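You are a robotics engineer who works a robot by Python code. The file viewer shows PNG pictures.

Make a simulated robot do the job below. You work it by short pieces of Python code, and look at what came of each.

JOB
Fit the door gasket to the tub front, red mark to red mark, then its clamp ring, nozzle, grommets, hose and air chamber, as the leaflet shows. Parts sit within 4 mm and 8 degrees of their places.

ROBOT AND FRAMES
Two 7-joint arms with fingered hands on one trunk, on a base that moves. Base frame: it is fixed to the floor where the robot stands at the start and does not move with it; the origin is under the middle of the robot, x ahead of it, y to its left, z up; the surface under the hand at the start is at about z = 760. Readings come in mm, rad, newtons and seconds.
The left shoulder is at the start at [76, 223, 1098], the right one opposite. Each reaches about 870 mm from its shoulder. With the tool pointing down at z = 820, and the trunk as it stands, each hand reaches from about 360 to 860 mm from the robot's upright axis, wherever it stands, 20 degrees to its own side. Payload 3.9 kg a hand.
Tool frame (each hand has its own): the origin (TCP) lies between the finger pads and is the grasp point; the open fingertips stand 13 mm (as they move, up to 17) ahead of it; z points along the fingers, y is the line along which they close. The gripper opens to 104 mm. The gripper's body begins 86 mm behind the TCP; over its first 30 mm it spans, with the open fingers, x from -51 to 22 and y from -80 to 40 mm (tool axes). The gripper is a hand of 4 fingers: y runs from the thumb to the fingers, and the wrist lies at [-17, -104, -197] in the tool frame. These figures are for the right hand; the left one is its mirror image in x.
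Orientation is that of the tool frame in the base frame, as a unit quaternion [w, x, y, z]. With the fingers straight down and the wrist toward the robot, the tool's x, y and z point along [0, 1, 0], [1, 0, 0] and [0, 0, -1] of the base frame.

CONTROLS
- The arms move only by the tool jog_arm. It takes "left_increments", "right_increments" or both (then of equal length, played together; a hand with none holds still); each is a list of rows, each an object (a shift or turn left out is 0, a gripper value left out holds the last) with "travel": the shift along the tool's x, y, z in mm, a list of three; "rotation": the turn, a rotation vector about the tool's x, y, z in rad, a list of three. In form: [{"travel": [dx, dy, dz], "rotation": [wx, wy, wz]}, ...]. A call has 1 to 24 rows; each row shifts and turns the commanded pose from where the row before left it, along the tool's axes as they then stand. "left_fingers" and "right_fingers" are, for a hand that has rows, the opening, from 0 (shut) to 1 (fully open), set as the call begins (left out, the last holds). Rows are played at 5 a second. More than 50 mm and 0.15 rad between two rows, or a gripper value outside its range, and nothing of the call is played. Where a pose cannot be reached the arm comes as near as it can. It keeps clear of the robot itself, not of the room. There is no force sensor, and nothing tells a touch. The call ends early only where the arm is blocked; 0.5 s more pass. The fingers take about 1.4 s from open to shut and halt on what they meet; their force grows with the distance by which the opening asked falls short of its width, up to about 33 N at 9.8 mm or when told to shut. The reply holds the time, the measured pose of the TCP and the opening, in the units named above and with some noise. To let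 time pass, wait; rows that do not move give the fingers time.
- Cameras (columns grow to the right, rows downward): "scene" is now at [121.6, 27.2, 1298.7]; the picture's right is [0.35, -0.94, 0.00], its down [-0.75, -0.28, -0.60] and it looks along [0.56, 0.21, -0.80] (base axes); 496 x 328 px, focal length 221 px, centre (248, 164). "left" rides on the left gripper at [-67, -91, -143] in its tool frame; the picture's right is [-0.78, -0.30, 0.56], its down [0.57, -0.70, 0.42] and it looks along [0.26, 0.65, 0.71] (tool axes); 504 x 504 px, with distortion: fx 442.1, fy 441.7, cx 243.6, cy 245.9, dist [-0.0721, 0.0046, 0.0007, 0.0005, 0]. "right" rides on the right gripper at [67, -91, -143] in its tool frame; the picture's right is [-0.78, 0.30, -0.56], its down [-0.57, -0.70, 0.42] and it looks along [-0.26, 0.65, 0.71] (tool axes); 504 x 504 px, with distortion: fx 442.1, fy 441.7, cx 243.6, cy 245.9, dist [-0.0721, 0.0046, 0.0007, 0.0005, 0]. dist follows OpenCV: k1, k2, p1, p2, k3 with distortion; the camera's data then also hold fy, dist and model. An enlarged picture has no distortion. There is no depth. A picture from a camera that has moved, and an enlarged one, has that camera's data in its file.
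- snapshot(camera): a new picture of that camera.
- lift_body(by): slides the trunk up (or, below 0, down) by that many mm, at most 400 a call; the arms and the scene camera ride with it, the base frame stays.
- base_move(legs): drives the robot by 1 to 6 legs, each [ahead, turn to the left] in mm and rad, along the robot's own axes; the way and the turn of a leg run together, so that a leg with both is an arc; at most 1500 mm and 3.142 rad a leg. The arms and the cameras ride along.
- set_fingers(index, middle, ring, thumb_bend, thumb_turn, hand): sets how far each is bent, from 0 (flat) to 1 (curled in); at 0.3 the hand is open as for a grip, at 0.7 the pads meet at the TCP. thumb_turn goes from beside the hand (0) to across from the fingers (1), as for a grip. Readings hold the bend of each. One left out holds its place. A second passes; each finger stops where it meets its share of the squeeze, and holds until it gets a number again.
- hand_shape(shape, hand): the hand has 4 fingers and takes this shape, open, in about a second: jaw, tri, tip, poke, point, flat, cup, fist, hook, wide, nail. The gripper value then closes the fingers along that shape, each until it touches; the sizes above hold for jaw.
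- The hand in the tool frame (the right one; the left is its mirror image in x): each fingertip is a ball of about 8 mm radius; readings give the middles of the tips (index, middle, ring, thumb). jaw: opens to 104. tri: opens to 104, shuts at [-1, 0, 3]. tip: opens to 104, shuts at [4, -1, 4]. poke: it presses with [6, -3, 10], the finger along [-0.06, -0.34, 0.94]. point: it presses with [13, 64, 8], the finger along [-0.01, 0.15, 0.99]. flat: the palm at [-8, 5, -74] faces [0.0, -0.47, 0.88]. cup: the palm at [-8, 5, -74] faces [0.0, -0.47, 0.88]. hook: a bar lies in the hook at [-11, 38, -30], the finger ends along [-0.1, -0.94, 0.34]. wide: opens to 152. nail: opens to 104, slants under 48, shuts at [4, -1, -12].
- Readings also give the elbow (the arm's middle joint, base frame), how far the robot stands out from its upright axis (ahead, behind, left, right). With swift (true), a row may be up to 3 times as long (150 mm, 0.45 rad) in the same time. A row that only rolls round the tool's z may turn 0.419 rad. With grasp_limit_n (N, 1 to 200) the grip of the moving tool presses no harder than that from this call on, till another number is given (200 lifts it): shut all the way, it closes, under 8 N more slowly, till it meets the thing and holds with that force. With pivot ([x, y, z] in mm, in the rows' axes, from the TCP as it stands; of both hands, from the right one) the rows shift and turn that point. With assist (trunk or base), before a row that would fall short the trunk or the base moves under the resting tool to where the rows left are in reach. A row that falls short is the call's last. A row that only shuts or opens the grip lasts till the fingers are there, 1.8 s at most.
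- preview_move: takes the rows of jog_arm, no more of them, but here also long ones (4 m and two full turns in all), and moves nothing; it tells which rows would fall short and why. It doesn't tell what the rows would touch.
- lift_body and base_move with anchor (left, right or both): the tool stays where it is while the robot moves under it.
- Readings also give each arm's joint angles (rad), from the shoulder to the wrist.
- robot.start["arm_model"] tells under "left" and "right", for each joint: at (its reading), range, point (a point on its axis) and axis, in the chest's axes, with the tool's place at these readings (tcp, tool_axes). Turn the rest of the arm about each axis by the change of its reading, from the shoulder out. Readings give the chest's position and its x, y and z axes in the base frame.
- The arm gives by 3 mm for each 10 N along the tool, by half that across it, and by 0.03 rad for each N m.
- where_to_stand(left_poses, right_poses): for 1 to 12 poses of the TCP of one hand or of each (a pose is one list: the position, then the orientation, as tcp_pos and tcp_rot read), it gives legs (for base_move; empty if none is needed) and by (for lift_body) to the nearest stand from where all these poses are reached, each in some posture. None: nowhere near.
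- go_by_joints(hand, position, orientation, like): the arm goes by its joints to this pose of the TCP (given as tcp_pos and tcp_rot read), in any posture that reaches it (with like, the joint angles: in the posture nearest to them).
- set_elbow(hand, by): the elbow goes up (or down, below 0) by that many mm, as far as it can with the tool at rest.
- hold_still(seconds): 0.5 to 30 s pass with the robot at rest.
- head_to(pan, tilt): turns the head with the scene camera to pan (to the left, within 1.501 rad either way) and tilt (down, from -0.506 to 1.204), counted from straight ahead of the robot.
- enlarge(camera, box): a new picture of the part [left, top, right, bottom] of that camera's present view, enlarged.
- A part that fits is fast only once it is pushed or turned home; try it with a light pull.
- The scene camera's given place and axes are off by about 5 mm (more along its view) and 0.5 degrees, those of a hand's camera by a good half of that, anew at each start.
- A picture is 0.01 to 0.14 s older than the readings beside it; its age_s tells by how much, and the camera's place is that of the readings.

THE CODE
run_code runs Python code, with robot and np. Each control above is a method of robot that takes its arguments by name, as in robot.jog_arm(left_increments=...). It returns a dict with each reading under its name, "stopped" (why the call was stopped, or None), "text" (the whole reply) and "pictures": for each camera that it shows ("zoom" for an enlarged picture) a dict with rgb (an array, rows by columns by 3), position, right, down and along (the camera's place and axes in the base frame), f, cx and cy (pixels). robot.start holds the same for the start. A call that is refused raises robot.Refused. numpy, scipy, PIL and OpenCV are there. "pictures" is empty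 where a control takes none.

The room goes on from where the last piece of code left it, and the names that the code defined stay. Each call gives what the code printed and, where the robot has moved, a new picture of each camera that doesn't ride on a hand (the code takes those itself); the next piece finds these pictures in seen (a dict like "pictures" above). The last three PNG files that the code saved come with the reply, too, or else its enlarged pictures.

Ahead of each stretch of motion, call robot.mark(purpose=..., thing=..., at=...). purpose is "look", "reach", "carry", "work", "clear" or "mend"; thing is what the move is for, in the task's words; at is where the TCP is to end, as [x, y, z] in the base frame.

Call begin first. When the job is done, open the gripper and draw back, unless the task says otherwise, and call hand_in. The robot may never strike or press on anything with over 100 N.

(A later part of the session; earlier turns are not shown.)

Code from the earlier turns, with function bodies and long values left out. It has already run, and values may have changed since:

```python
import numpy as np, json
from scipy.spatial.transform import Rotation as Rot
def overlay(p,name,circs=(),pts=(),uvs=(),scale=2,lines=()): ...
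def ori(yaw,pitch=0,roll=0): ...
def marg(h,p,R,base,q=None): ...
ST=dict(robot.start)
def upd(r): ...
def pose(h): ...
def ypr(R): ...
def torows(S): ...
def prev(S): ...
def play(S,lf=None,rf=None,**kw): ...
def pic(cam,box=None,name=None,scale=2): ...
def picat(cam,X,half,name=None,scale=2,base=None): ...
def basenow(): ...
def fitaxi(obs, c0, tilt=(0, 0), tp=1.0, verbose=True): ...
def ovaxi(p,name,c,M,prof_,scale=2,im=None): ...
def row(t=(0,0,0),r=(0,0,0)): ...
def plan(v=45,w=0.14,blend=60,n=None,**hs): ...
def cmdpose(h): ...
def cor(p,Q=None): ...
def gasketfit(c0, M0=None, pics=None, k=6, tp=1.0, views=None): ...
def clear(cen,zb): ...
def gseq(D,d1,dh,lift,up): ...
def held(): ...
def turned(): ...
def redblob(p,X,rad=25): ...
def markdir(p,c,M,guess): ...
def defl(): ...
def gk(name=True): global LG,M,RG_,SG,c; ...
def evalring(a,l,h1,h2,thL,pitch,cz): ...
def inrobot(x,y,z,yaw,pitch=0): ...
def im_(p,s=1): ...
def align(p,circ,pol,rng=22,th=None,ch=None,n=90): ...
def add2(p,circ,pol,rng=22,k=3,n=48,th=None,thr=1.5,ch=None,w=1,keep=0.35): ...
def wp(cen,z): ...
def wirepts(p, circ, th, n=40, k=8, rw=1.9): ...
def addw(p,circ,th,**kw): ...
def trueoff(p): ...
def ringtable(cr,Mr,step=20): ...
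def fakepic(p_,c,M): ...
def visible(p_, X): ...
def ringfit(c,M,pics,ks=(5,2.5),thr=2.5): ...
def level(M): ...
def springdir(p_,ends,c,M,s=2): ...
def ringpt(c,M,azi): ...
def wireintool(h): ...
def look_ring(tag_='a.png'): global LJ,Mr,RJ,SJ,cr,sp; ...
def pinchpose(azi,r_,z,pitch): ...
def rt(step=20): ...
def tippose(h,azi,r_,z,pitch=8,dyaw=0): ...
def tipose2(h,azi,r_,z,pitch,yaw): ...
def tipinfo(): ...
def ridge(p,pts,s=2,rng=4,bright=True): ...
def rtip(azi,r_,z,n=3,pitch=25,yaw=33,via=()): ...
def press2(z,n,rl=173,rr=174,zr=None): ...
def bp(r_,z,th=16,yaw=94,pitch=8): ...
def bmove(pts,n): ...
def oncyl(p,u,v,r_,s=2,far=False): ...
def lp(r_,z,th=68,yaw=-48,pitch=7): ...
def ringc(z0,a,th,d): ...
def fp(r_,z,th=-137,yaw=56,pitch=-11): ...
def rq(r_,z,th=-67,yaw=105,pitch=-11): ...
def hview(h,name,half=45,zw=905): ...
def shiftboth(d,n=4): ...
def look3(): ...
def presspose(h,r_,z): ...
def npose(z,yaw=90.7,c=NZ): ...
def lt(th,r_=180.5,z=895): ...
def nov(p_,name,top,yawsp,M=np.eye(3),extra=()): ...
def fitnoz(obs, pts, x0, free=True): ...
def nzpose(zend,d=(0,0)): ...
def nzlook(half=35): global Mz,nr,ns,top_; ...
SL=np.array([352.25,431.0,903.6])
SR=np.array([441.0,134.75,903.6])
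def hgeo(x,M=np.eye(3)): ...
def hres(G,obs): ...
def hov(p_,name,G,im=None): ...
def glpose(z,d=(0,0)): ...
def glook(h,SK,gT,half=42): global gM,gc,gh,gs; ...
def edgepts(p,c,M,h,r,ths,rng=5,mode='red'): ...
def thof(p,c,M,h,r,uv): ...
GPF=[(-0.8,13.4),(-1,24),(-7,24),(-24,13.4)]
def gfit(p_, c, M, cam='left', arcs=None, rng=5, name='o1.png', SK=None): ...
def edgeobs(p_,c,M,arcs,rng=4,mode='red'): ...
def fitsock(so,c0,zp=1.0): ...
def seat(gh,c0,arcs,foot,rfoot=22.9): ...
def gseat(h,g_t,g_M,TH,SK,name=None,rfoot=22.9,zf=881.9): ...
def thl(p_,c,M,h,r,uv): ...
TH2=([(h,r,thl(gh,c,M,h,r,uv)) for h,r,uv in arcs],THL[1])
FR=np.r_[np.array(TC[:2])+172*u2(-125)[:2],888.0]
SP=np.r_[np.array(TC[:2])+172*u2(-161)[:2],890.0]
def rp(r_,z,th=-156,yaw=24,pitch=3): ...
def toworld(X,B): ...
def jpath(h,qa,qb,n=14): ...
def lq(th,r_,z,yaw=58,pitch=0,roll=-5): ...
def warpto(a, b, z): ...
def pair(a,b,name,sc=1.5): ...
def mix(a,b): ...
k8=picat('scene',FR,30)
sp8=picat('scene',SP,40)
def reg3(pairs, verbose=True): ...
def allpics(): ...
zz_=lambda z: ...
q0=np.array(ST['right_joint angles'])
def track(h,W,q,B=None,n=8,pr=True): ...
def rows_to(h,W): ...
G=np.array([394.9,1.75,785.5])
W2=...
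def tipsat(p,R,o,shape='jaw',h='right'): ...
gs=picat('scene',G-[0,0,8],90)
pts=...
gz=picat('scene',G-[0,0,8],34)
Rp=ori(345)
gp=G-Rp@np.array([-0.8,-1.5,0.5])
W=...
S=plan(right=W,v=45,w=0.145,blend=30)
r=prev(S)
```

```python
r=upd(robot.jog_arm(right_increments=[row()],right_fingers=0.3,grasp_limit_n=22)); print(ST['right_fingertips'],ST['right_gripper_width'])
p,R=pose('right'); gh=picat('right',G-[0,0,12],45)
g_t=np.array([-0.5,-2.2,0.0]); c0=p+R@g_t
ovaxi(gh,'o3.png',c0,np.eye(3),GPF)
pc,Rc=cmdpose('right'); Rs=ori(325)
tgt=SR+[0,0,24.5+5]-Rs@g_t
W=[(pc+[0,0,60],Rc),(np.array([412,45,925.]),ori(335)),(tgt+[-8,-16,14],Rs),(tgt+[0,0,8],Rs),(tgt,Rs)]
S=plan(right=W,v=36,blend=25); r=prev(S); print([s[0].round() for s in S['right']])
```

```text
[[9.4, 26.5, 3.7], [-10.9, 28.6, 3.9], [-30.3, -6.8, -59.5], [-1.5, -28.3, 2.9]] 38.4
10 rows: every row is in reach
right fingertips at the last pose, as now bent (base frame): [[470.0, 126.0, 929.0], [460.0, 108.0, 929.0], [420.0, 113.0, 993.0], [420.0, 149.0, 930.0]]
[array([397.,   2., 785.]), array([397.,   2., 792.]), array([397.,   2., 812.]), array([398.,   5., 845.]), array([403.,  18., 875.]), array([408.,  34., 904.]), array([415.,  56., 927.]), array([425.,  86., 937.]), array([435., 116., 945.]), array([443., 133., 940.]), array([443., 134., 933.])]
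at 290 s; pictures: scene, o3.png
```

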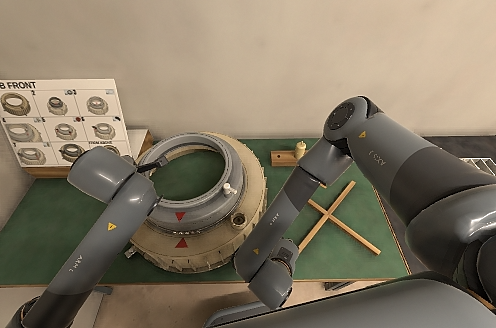

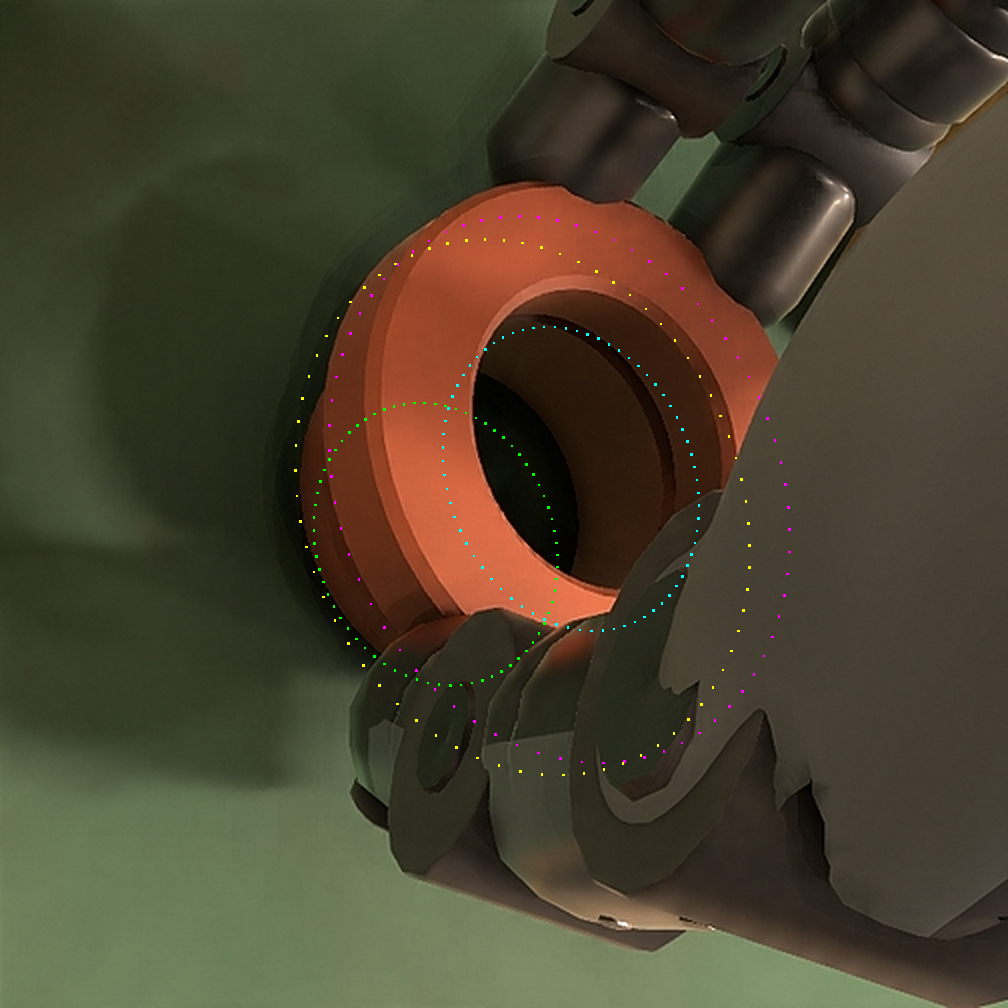

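```python
arcsR=[(-1,24,[(555,186),(500,185),(460,203)]),(-1,24,[(645,208),(668,222)]),(-7,24,[(410,236),(345,315),(327,400)]),(-.8,13.4,[(475,390),(485,480),(545,570),(600,594)])]
obs=[(gh,h,r,uv,2) for h,r,uv in arcsR]+[(gh,-24,13.4,[(490,380),(545,430),(577,520)],2)]
c,M=fitaxi(obs,c0,tilt=(0,0),tp=.05)
E=edgeobs(gh,c,M,arcsR); c,M=fitaxi(E+obs[-1:],c,tilt=(0,0),tp=1)
q=cor(gh); d=c-q['position']; c=c+d*((785.5-c[2])/d[2]) if abs(c[2]-785.5)<4 else c
p,R=pose('right'); g_t=R.T@(c-p); g_M=R.T@M; print(g_t)
tgt=SR+[0,0,24.5+5]-Rs@g_t
W=[(pc+[0,0,60],Rc),(np.array([412,45,925.]),ori(335)),(tgt+[-8,-16,14],Rs),(tgt+[0,0,8],Rs),(tgt,Rs)]
S=plan(right=W,v=30,blend=25)
robot.mark(purpose='carry',thing='right grommet',at=[float(x) for x in tgt])
play(S); defl()
p,R=pose('right'); cg1=p+R@g_t; Mg1=R@g_M
gh=picat('right',(cg1+SR)/2,45)
im=overlay(gh,None,circs=[(SR[0],SR[1],SR[2],18),(SR[0],SR[1],SR[2]-.5,22.2)]); ovaxi(gh,'o1.png',cg1,Mg1,GPF+[(-24.5,17.1)],im=im)
dv=cor(gh)['position']-SR; dv[2]=0; dv/=np.linalg.norm(dv)
z1=picat('right',SR+dv*16,17,'o2.png'); pic('right',name='o3.png')
```

```text
centre [396.     1.15 788.97] tilt deg x,y [-0.51 -1.14] rms 0.13
centre [396.     1.57 789.92] tilt deg x,y [ 1.27 -1.1 ] rms 0.2
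[ 0.13 -0.15 -4.52]
right at [441.3 134.5 929.3] miss [ 0.25 -0.06  0.72] rot miss deg [0.   0.   0.44] w 37.7 q [1.518, 0.469, -1.772, 1.833, -1.93, 1.695, -0.328]
left meas-cmd [0.02 1.27 0.42] rot [-0.05 -0.09 -0.06] z 1003.6 tips [ 63.2   0.   -7.2 -56.1  -9.9 -61.3  30.9 -27.2]
right meas-cmd [0.86 0.18 0.72] rot [ 0.   -0.03  0.44] z 929.3 tips [ 26.5   3.7  28.6   3.9  -4.4 -64.1 -26.7   3.1]
at 293 s; pictures: scene, o1.png, o2.png, o3.png
```

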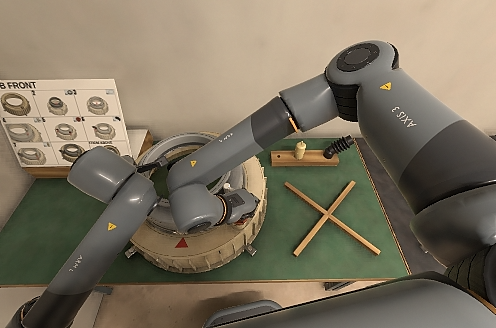

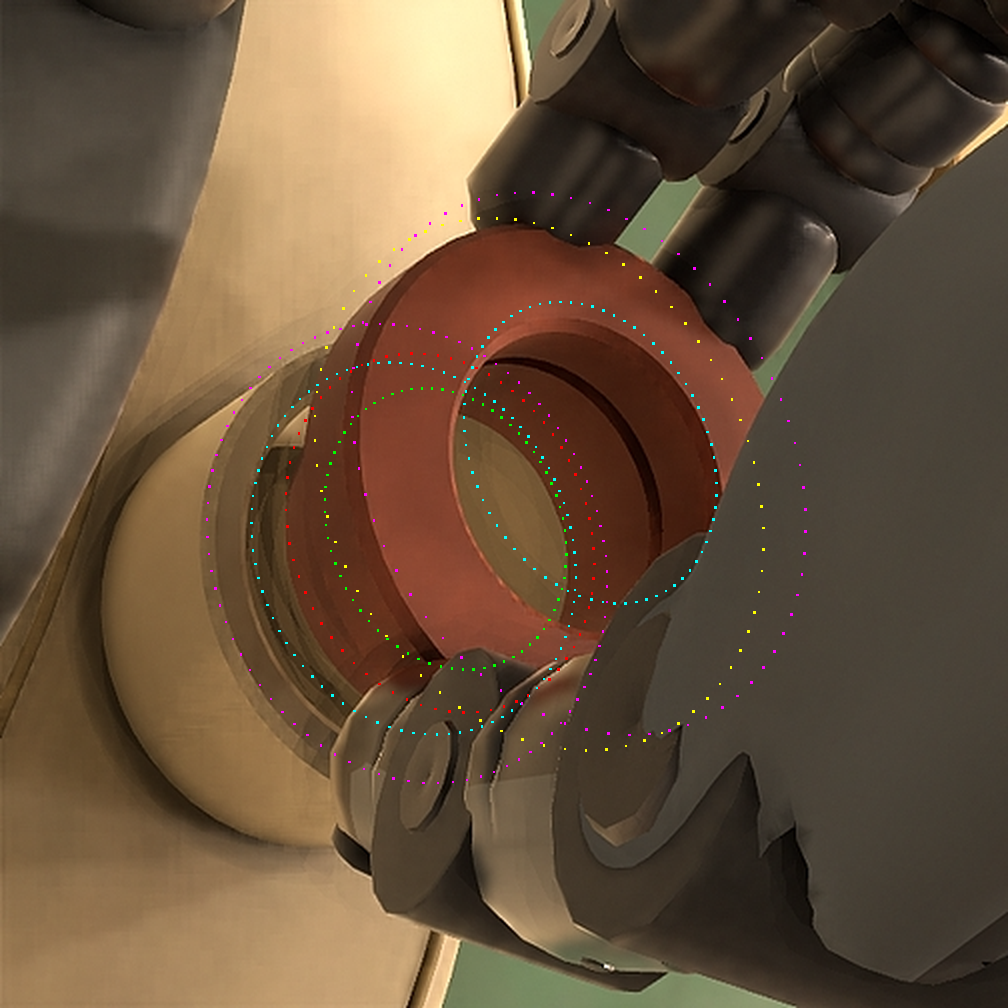

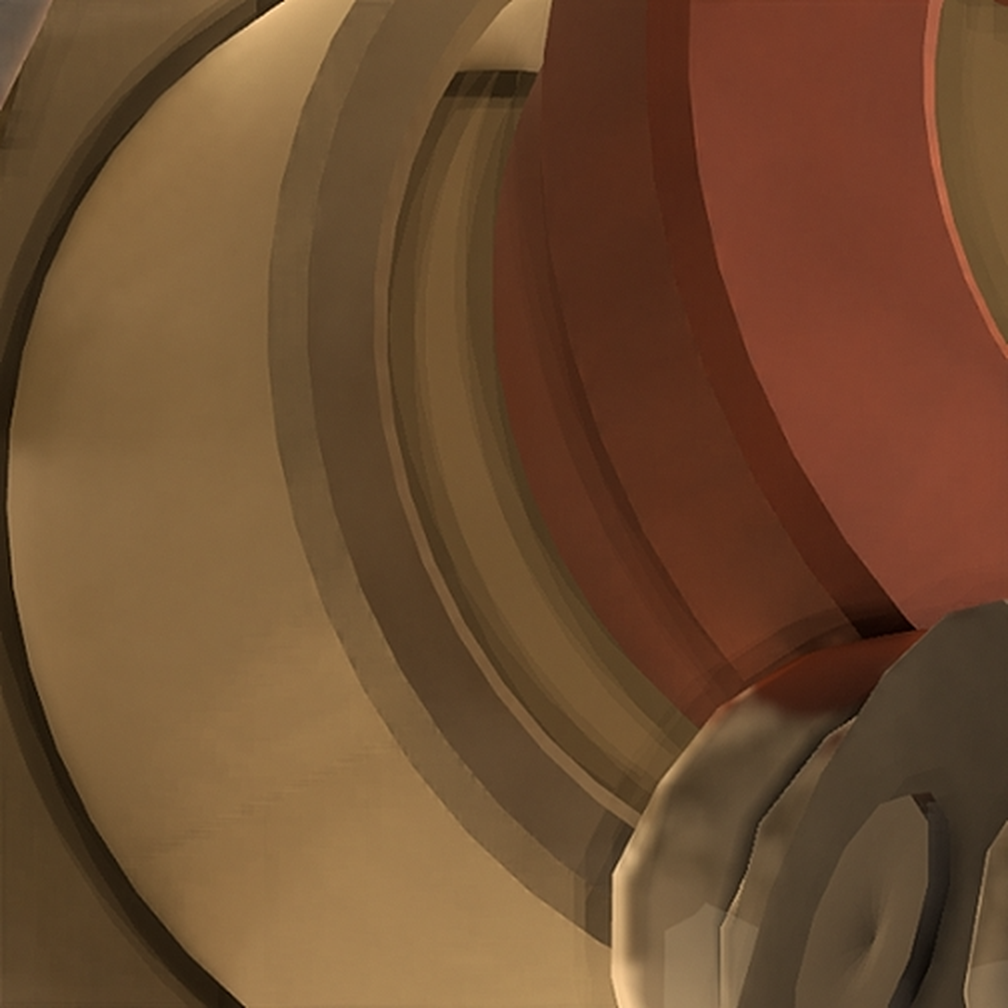

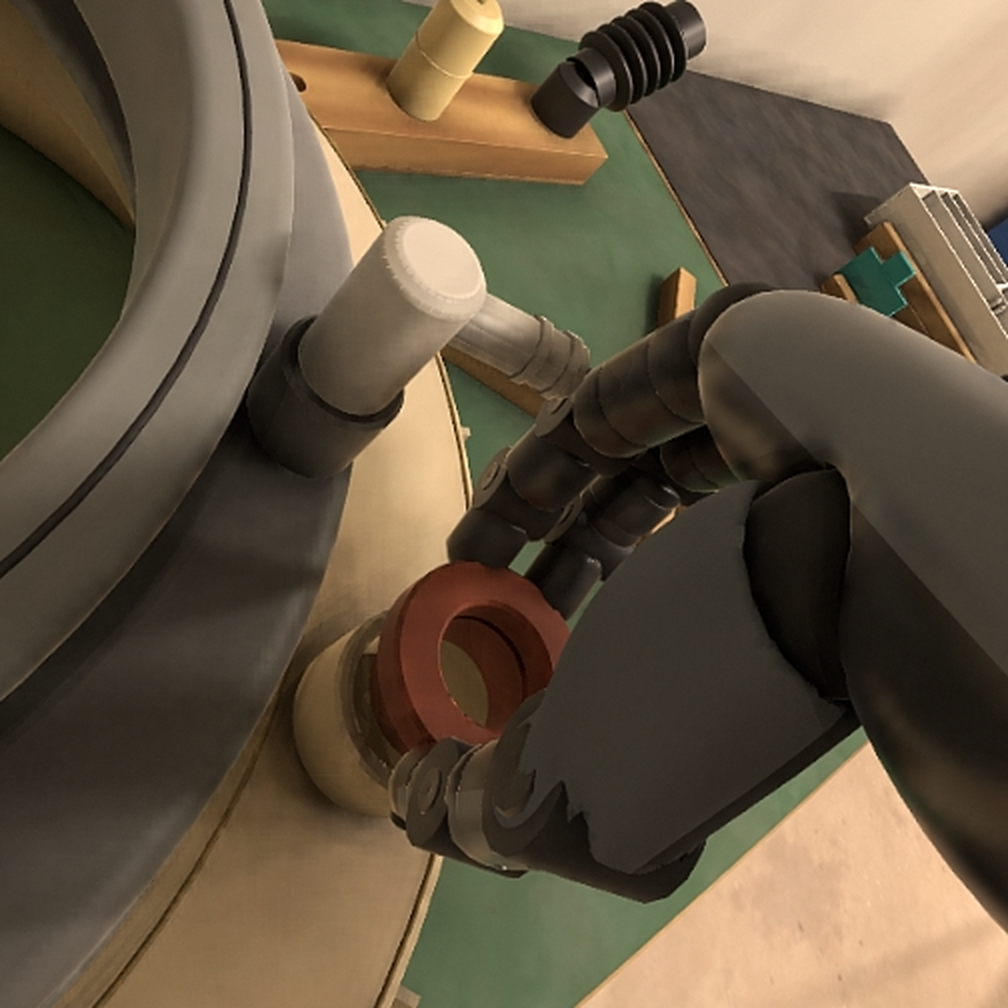

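```python
arcsR=[(-1,24,[(535,229),(490,230),(450,250)]),(-1,24,[(750,378),(758,393)]),(-7,24,[(395,281),(330,355),(311,440)]),(-.8,13.4,[(457,430),(465,520),(515,598),(575,630)]),(-24,13.4,[(470,418),(530,465),(566,550),(563,615)])]
obs=[(gh,h,r,uv,2) for h,r,uv in arcsR]
c,M=fitaxi(obs,cg1,tilt=(0,0),tp=.05)
E=edgeobs(gh,c,M,arcsR); c,M=fitaxi(E,c,tilt=(0,0),tp=30)
zs=[(z1,-24.5,17.1,[(525,105),(503,165),(493,260),(497,370),(522,470),(565,575),(630,660),(695,720)],2)]
cg3,Mg3=fitaxi(E+zs,c,tilt=(0,0),tp=30); print('end',cg3-24.5*Mg3[:,2])
so=[(z1,0,18,[(455,78),(415,150),(392,240),(388,340),(400,450),(435,555),(485,655),(550,735),(625,800)],2),
    (z1,-.5,22.2,[(350,5),(305,90),(278,200),(268,320),(278,440),(305,555),(350,665),(420,780),(510,875),(600,940)],2)]
s1=fitsock(so,SR,0.01); s3=fitsock(so,SR,10)
print('end-socket',cg3-24.5*Mg3[:,2]-s1, 'view',(s1-cor(gh)['position'])/np.linalg.norm(s1-cor(gh)['position']))
im=overlay(gh,None,uvs=[e[3] for e in E],circs=[(s1[0],s1[1],s1[2],18),(s1[0],s1[1],s1[2]-.5,22.2)]); ovaxi(gh,'o1.png',cg3,Mg3,GPF+[(-24.5,17.1)],im=im)
p,R=pose('right'); print(R.T@(cg3-p))
```

```text
centre [439.87 132.26 928.21] tilt deg x,y [-0.55  1.04] rms 0.15
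centre [439.86 133.1  929.19] tilt deg x,y [-0.23  1.33] rms 0.21
centre [439.65 133.55 929.84] tilt deg x,y [-0.34  1.16] rms 0.21
end [439.8  133.06 905.35]
socket [439.2  135.79 903.6 ] rms 0.09
socket [438.57 137.36 906.69] rms 0.07
end-socket [ 0.6  -2.73  1.75] view [ 0.18 -0.53 -0.83]
[-1.72 -0.82 -0.54]
at 293 s; pictures: o1.png
```

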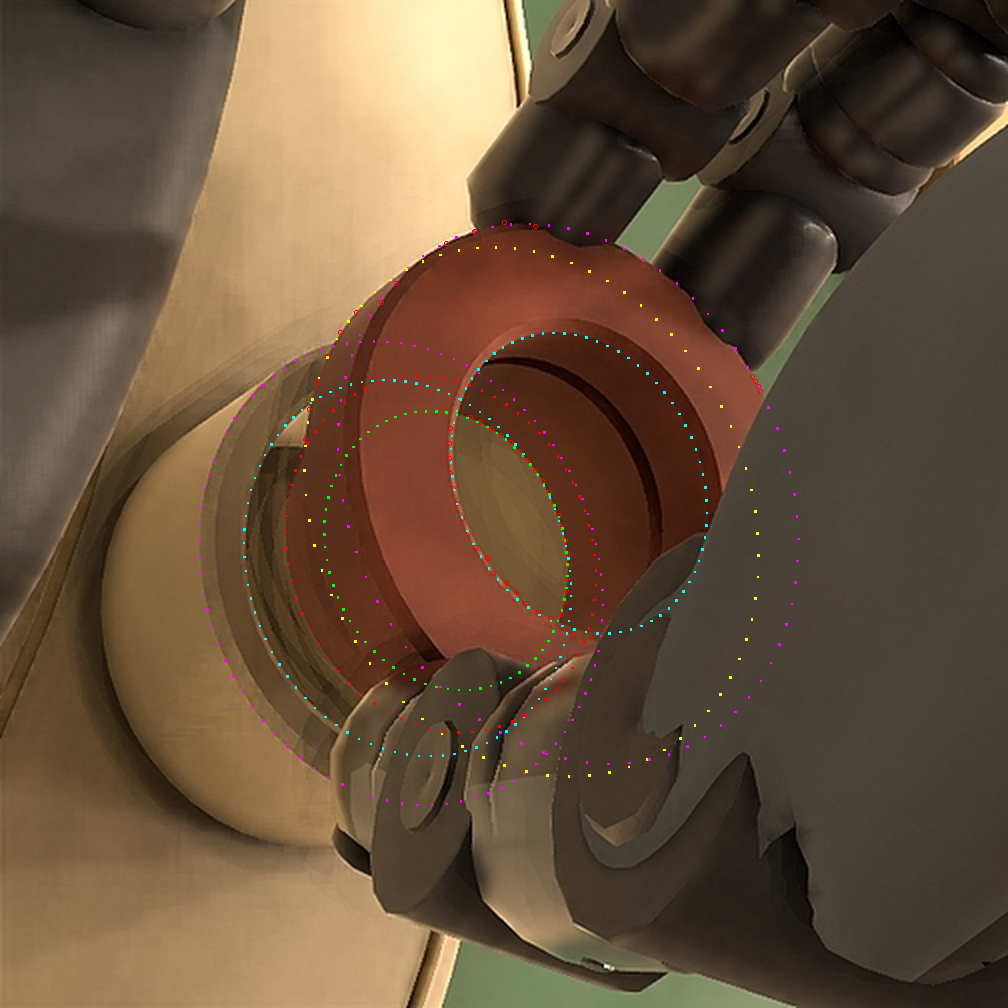

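```python
p,R=pose('right'); g_t=R.T@(cg3-p); g_M=R.T@Mg3
pc,Rc=cmdpose('right')
S={'right':[(pc,Rc),(pc+[-0.3,1.5,0.8],Rc),(pc+[-0.6,2.9,0.3],Rc),(pc+[-0.6,2.9,-1.2],Rc)]}
play(S); defl()
gh=picat('right',SR+[0,0,12],45,'o1.png'); z1=picat('right',SR+dv*16,17,'o2.png')
```

```text
right at [440.5 138.3 926.3] miss [ 0.66  1.08 -1.08] rot miss deg [ 0.   -0.03  0.44] w 37.4 q [1.517, 0.459, -1.772, 1.824, -1.93, 1.696, -0.326]
left meas-cmd [0.52 1.57 0.12] rot [-0.09  0.17 -0.06] z 1003.3 tips [ 63.2   0.   -7.2 -56.1  -9.9 -61.3  30.9 -27.2]
right meas-cmd [ 0.5   0.83 -0.93] rot [ 0.   -0.02  0.44] z 926.3 tips [ 28.5   4.1  28.6   3.9  -4.4 -64.1 -26.7   2.4]
at 294 s; pictures: scene, o1.png, o2.png
```

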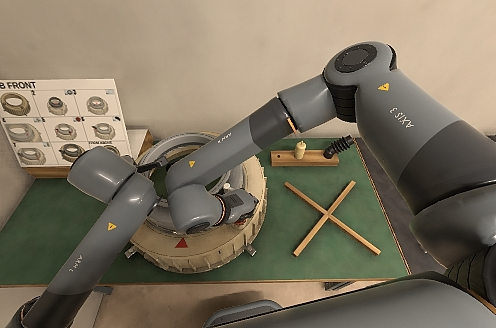

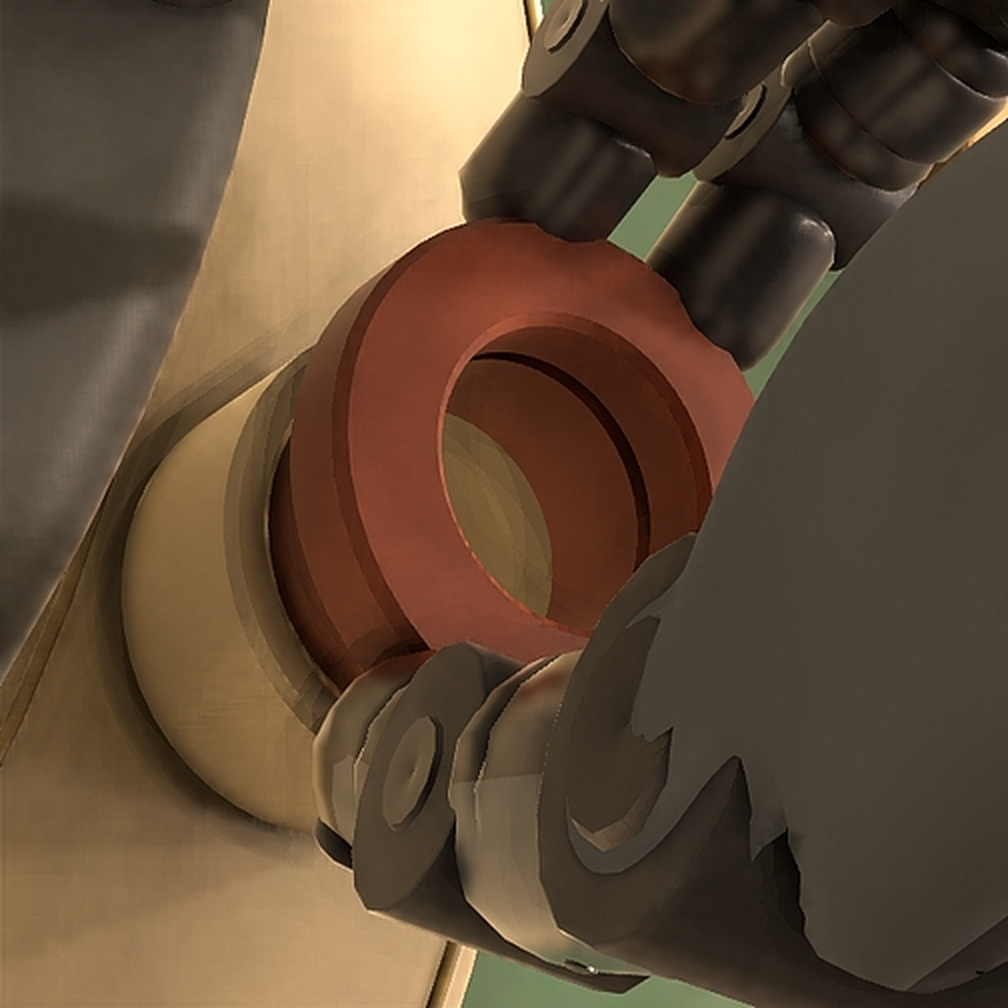

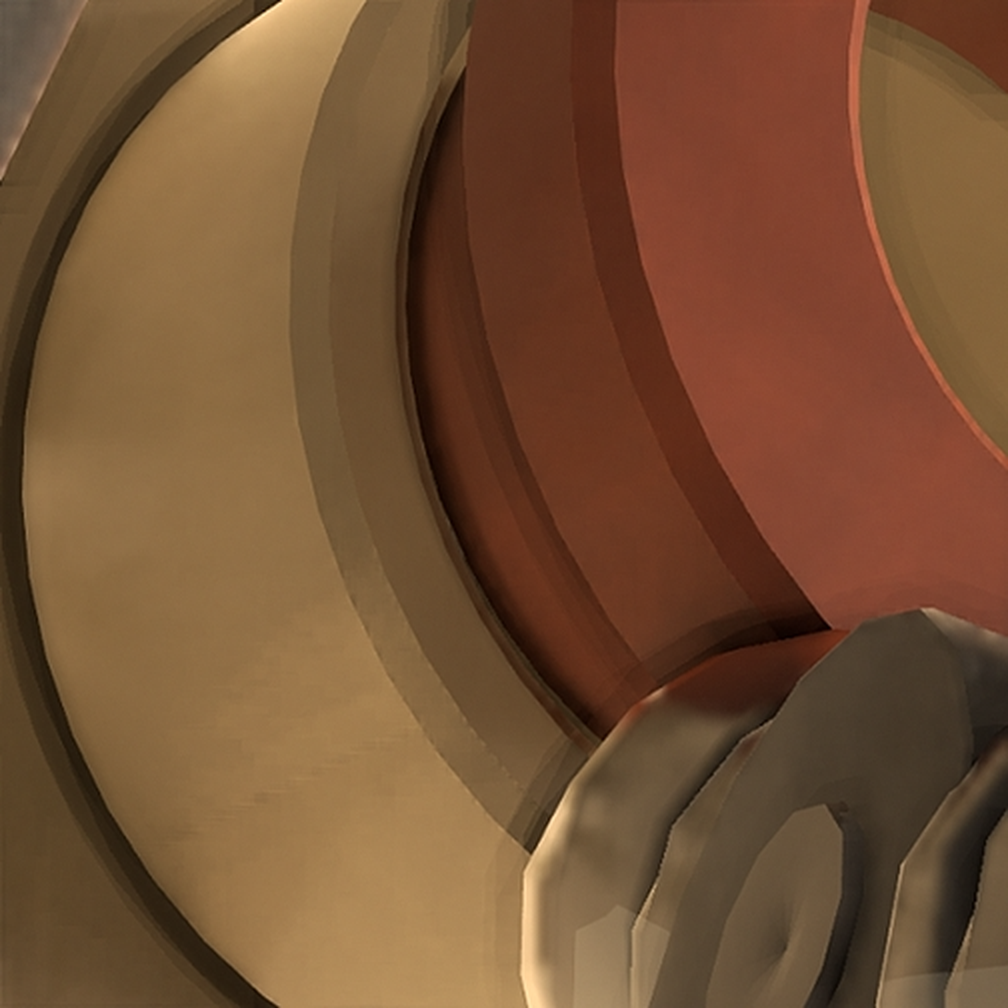

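```python
p,R=pose('right'); c=p+R@g_t; M=R@g_M
arcsR=[(-1,24,[(520,224),(480,222),(440,240)]),(-1,24,[(742,378),(752,396)]),(-7,24,[(385,270),(318,345),(292,440),(310,580),(345,660)]),(-.8,13.4,[(444,430),(452,510),(500,590),(560,626)]),(-24,13.4,[(455,416),(515,465),(549,545),(547,605)])]
obs=[(gh,h,r,uv,2) for h,r,uv in arcsR]; c,M=fitaxi(obs,c,tilt=(0,0),tp=.05); g_t=R.T@(c-p)
THR=([(h,r,thl(gh,c,M,h,r,uv)) for h,r,uv in arcsR],thl(gh,np.r_[c[:2],0],np.eye(3),881.9,22.9,[(150,470),(122,580),(150,715),(230,805)]))
gseat('right',g_t,g_M,THR,SR)
pc,Rc=cmdpose('right'); print(pc)
robot.mark(purpose='work',thing='right grommet',at=[float(pc[0]),float(pc[1]),911.0])
GS=[]
for z,n_,nm in((920,3,'o1.png'),(913,3,None)):
    play(plan(right=[(np.r_[pc[:2]+[0.1,-0.3],z],Rc)],n=n_,blend=1))
    c,M,pp=gseat('right',g_t,g_M,THR,SR,nm or 'o2.png'); GS.append(pp)
    if np.degrees(np.arccos(M[2,2]))>4: break
```

```text
centre [439.31 135.64 927.9 ] tilt deg x,y [-0.59 -0.05] rms 0.22
top [439.68 135.81 928.17] tilt [0.24 0.25] above foot 43.78 rms 0.30 in tool [-2.52  0.74 -1.87] F -3
[440.   137.47 927.23]
right at [440.1 137.6 918.7] miss [ 0.    0.43 -1.3 ] rot miss deg [-0.05  0.08 -0.07] w 37.3 q [1.504, 0.45, -1.78, 1.808, -1.939, 1.688, -0.321]
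top [440.22 135.64 921.12] tilt [ 0.37 -0.28] above foot 37.75 rms 0.24 in tool [-1.54  1.22 -2.41] F -4
right at [439.6 136.9 913.6] miss [-0.5  -0.27  0.6 ] rot miss deg [-0.05 -0.18 -0.22] w 37.6 q [1.496, 0.443, -1.787, 1.799, -1.95, 1.681, -0.316]
top [439.44 135.04 914.06] tilt [0.46 0.19] above foot 31.89 rms 0.10 in tool [-1.61  0.94 -0.45] F 2
at 296 s; pictures: scene, o1.png, o2.png
```

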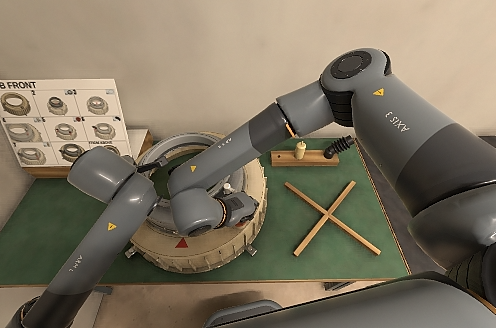

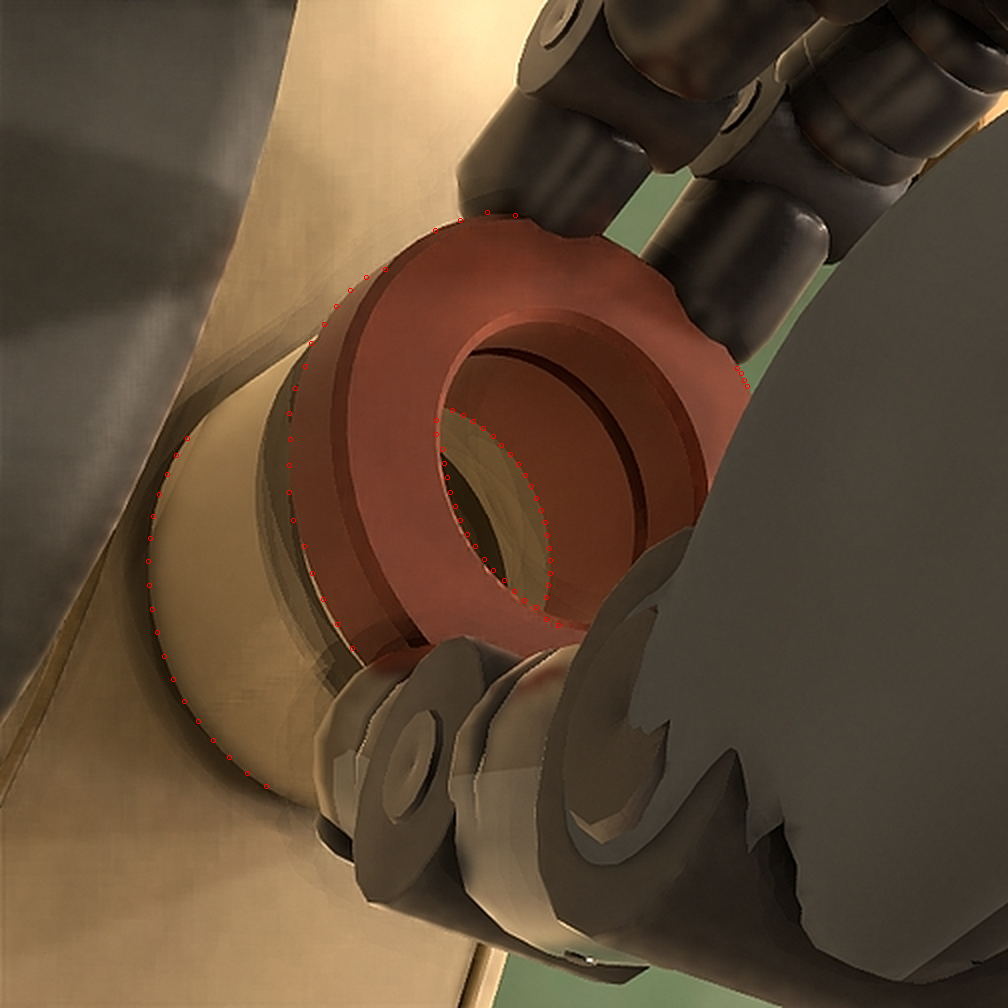

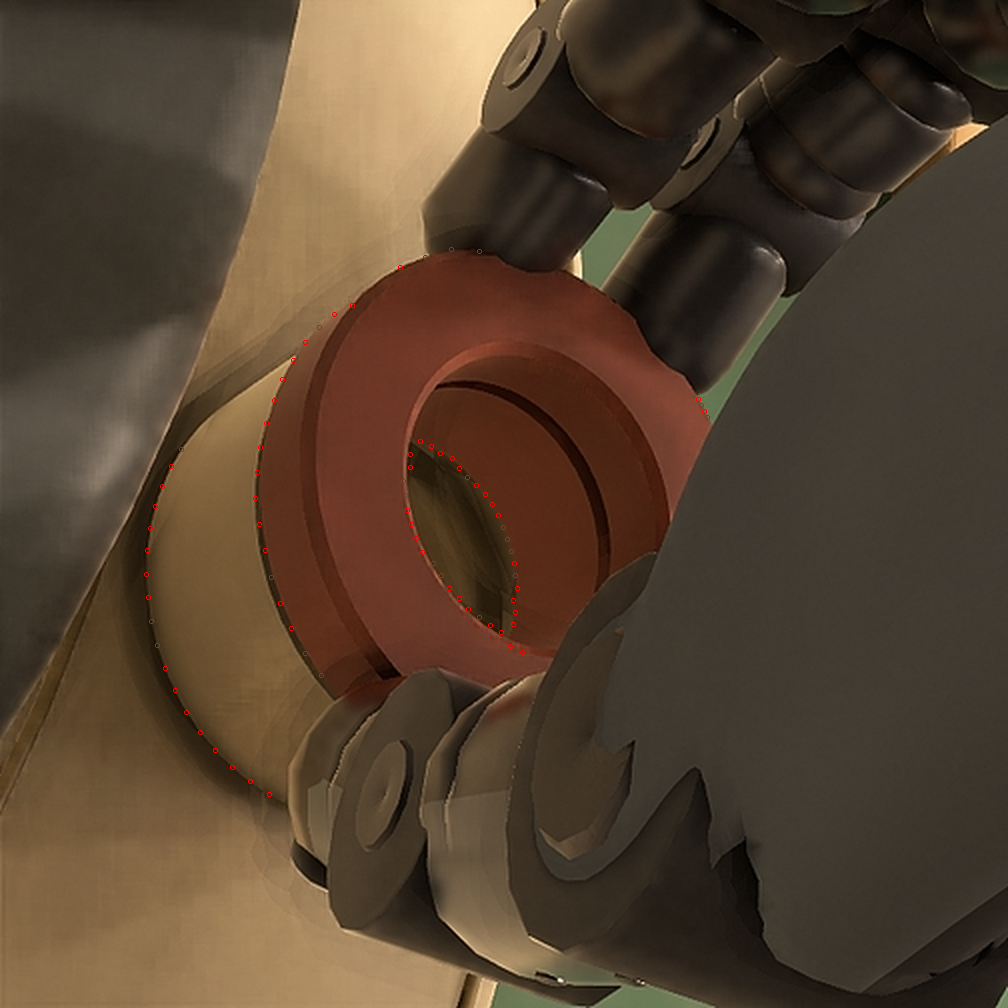

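```python
pc,Rc=cmdpose('right')
for z,n_,nm in((910.5,1,'o1.png'),(903,3,'o2.png')):
    play(plan(right=[(np.r_[pc[:2],z],Rc)],n=n_,blend=1))
    c,M,pp=gseat('right',g_t,g_M,THR,SR,nm); GS.append(pp)
print(ST['right_fingertips'])
```

```text
right at [441.1 138.2 912.1] miss [0.85 1.3  1.6 ] rot miss deg [-0.05 -0.17 -0.23] w 37.6 q [1.492, 0.438, -1.789, 1.794, -1.951, 1.681, -0.318]
top [439.29 135.02 914.86] tilt [0.09 0.28] above foot 31.20 rms 0.13 in tool [-3.63  0.37 -2.76] F 5
right at [441.  136.1 911.1] miss [ 0.75 -0.8   8.1 ] rot miss deg [-0.2  -0.37 -0.23] w 38.1 q [1.491, 0.433, -1.792, 1.785, -1.955, 1.679, -0.318]
top [439.45 135.74 912.65] tilt [0.19 0.3 ] above foot 31.13 rms 0.14 in tool [-1.19 -1.05 -1.56] F 27
[[9.1, 27.2, 3.9], [-11.2, 28.2, 2.9], [-29.5, -4.4, -64.1], [0.5, -26.7, 1.7]]
at 297 s; pictures: scene, o1.png, o2.png
```

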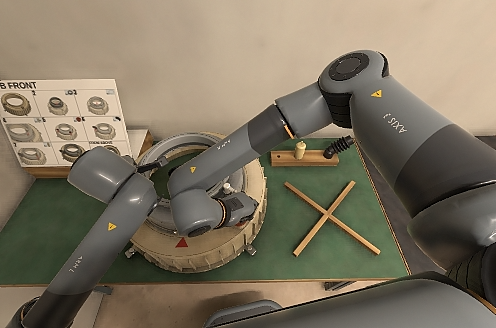

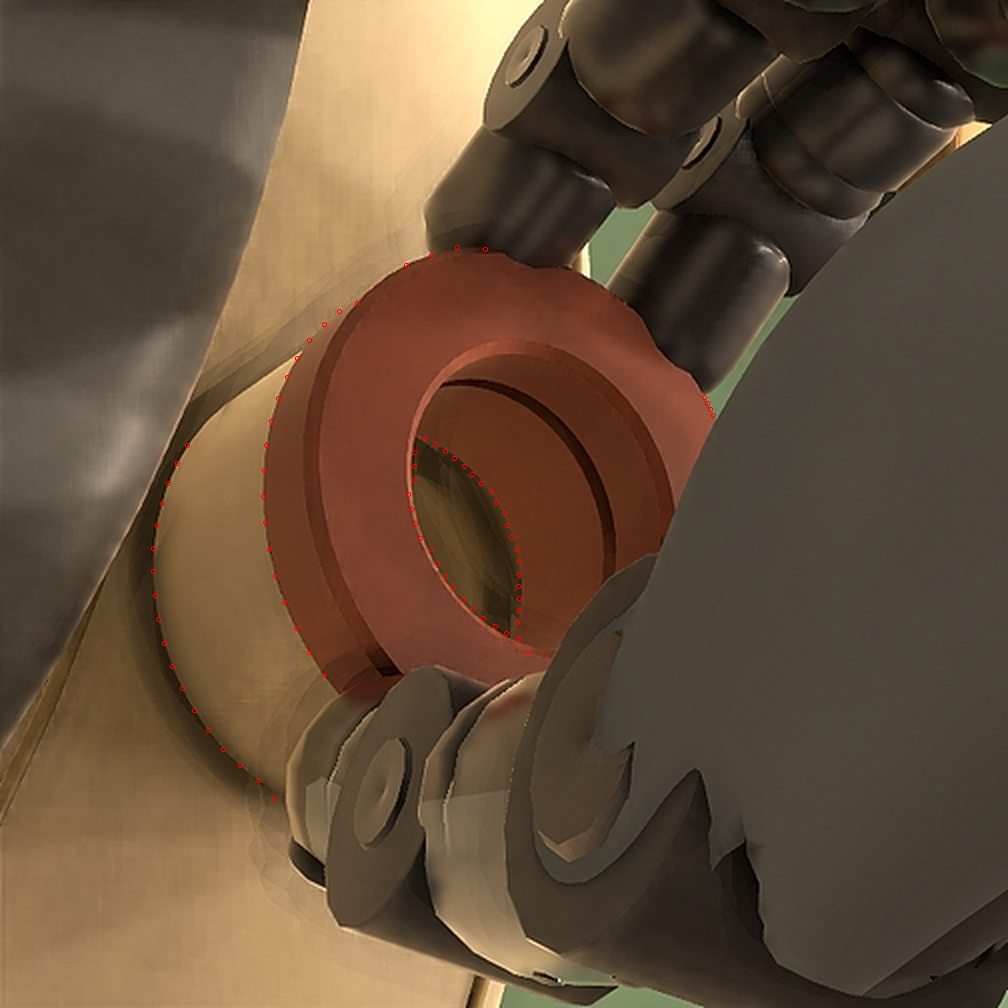

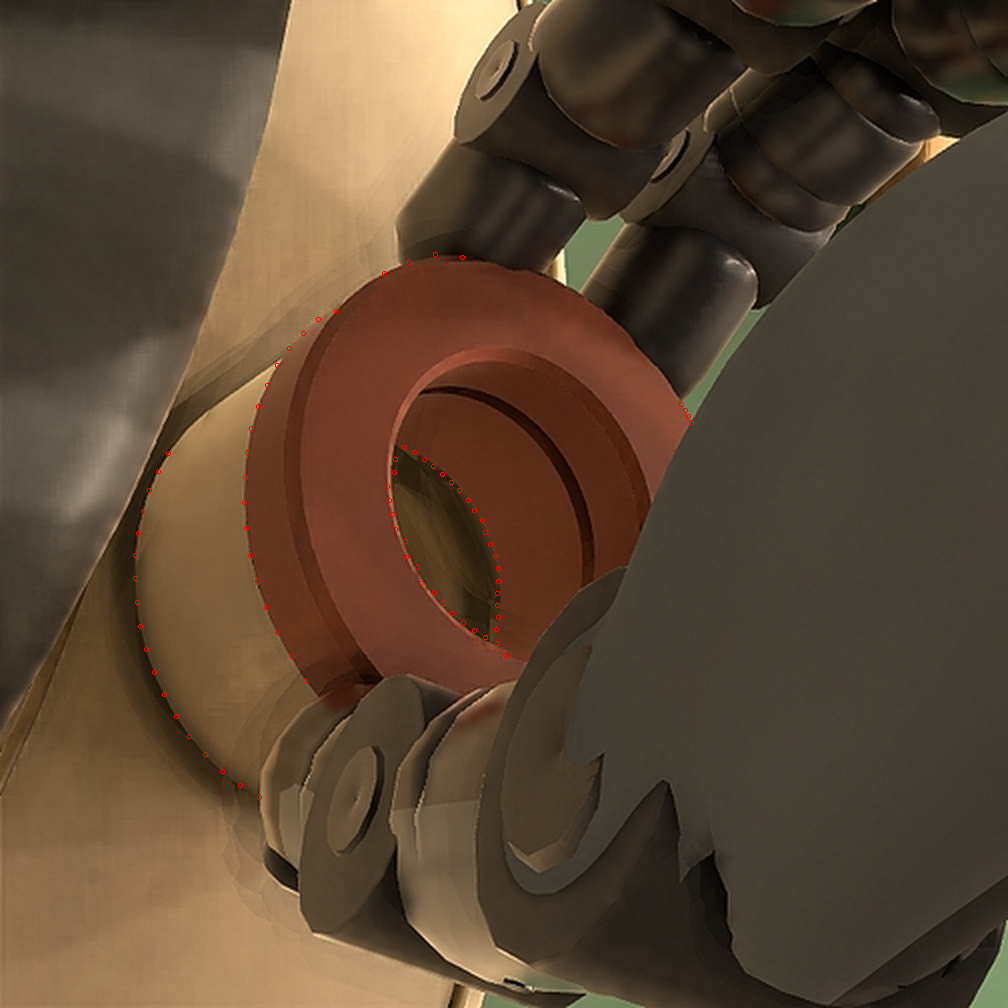

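```python
cL=np.array([351.0,430.3,912.5]); Rl=ori(56)
p1=np.r_[(cL-Rl@np.array([0.3,-0.5,0]))[:2],930.0]
robot.mark(purpose='reach',thing='left grommet',at=[float(x) for x in p1])
upd(robot.hand_shape(shape='tri',hand='left'))
S=plan(left=[(p1+[4,-3,62],Rl),(p1,Rl)],v=26,blend=25); r=prev(S)
if 'fall short' not in r['text']:
    play(S,lf=0.18); print(ST['left_fingertips'])
    p,R=pose('left'); c,M,ppa=gseat('left',R.T@(np.array([350.65,429.63,913.3])-p),R.T,TH2,SL,'o1.png')
```

```text
8 rows: every row is in reach
left fingertips at the last pose, as now bent (base frame): [[395.0, 473.0, 927.0], [375.0, 485.0, 926.0], [322.0, 441.0, 985.0], [319.0, 382.0, 928.0]]
left at [352.3 430.3 928.7] miss [ 0.77 -0.25 -1.3 ] rot miss deg [-0.1  -0.33  0.03] w 17.0 q [-0.206, 0.668, -0.461, 2.292, -0.106, -1.484, 1.168]
[[-8.0, 17.6, 4.4], [11.2, 16.9, 4.0], [30.1, -7.0, -54.2], [-0.6, -18.3, 2.2]]
top [351.71 429.53 914.24] tilt [ 0.3  -0.37] above foot 30.38 rms 0.22 in tool [ 0.15 -0.99 14.45] F -4
at 301 s; pictures: scene, o1.png
```

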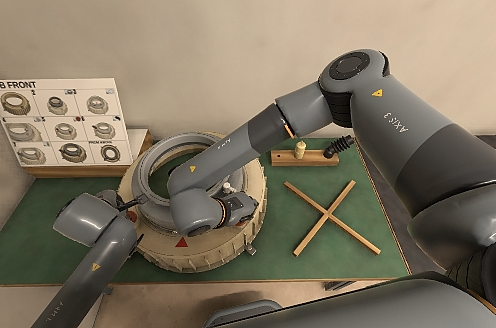

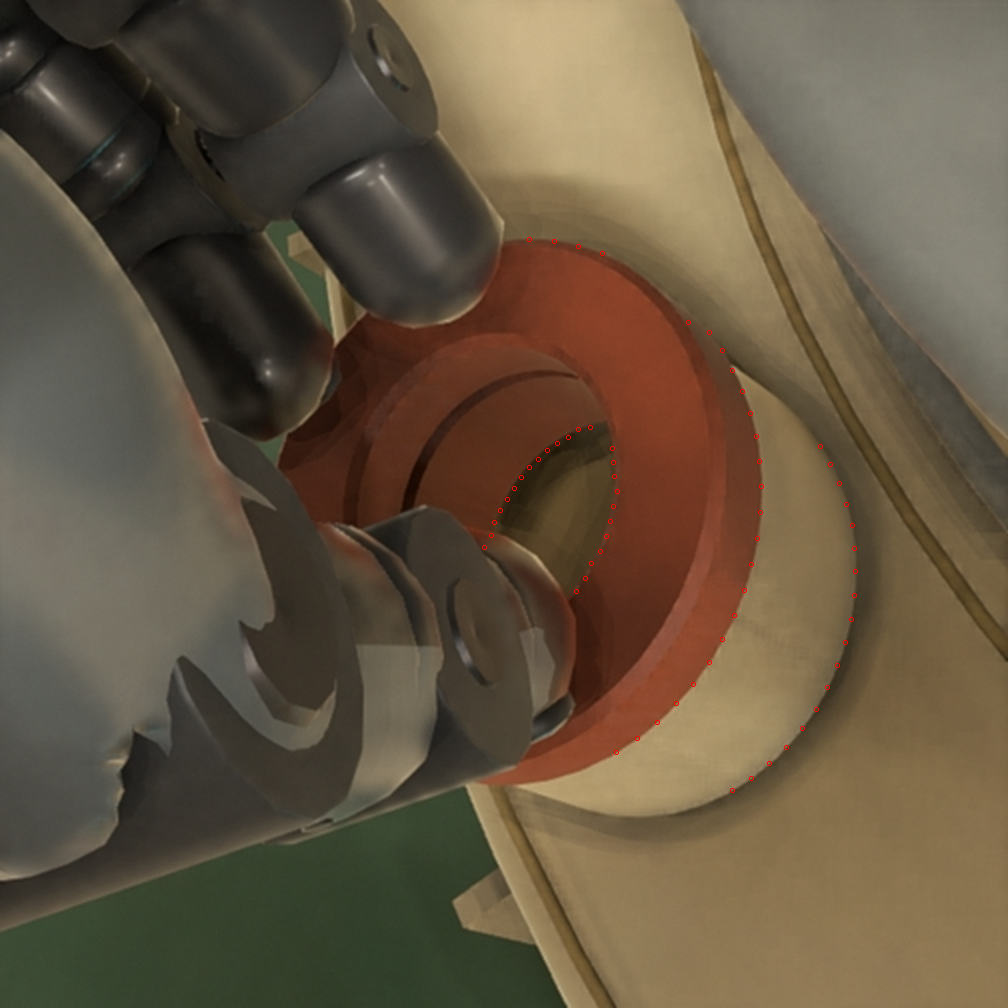

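```python
robot.mark(purpose='work',thing='left grommet',at=[float(p1[0]),float(p1[1]),925.0])
play(plan(left=[(np.r_[p1[:2],917.5],Rl)],n=5))
p,R=pose('left'); c,M,ppb=gseat('left',R.T@(c-p),R.T,TH2,SL,'o1.png')
cR,MR,pp=gseat('right',g_t,g_M,THR,SR,'o2.png')
play(plan(left=[(np.r_[p1[:2],930.0],Rl)],n=4))
p,R=pose('left'); c,M,ppc=gseat('left',R.T@(c-p),R.T,TH2,SL)
pair(mix(warpto(ppa,ppc,881),ppc['rgb']),mix(warpto(ppa,ppb,881),ppb['rgb']),'o3.png',1.3)
```

```text
left at [352.2 430.  925.5] miss [ 0.67 -0.55  8.  ] rot miss deg [-0.2  -0.66 -0.08] w 21.8 q [-0.213, 0.665, -0.463, 2.281, -0.115, -1.461, 1.171]
top [352.66 430.97 913.79] tilt [-0.03 -0.64] above foot 30.46 rms 0.23 in tool [ 0.3   1.02 11.71] F 25
top [439.88 136.65 913.69] tilt [0.08 0.22] above foot 31.13 rms 0.15 in tool [-0.05 -1.19 -2.7 ] F 27
left at [350.5 431.8 930.6] miss [-1.03  1.25  0.6 ] rot miss deg [-0.1  -0.33 -0.08] w 19.1 q [-0.211, 0.667, -0.456, 2.297, -0.108, -1.485, 1.162]
top [351.42 430.11 913.66] tilt [ 0.19 -0.43] above foot 30.51 rms 0.24 in tool [-1.61 -0.91 16.95] F 2
at 304 s; pictures: scene, o1.png, o2.png, o3.png
```

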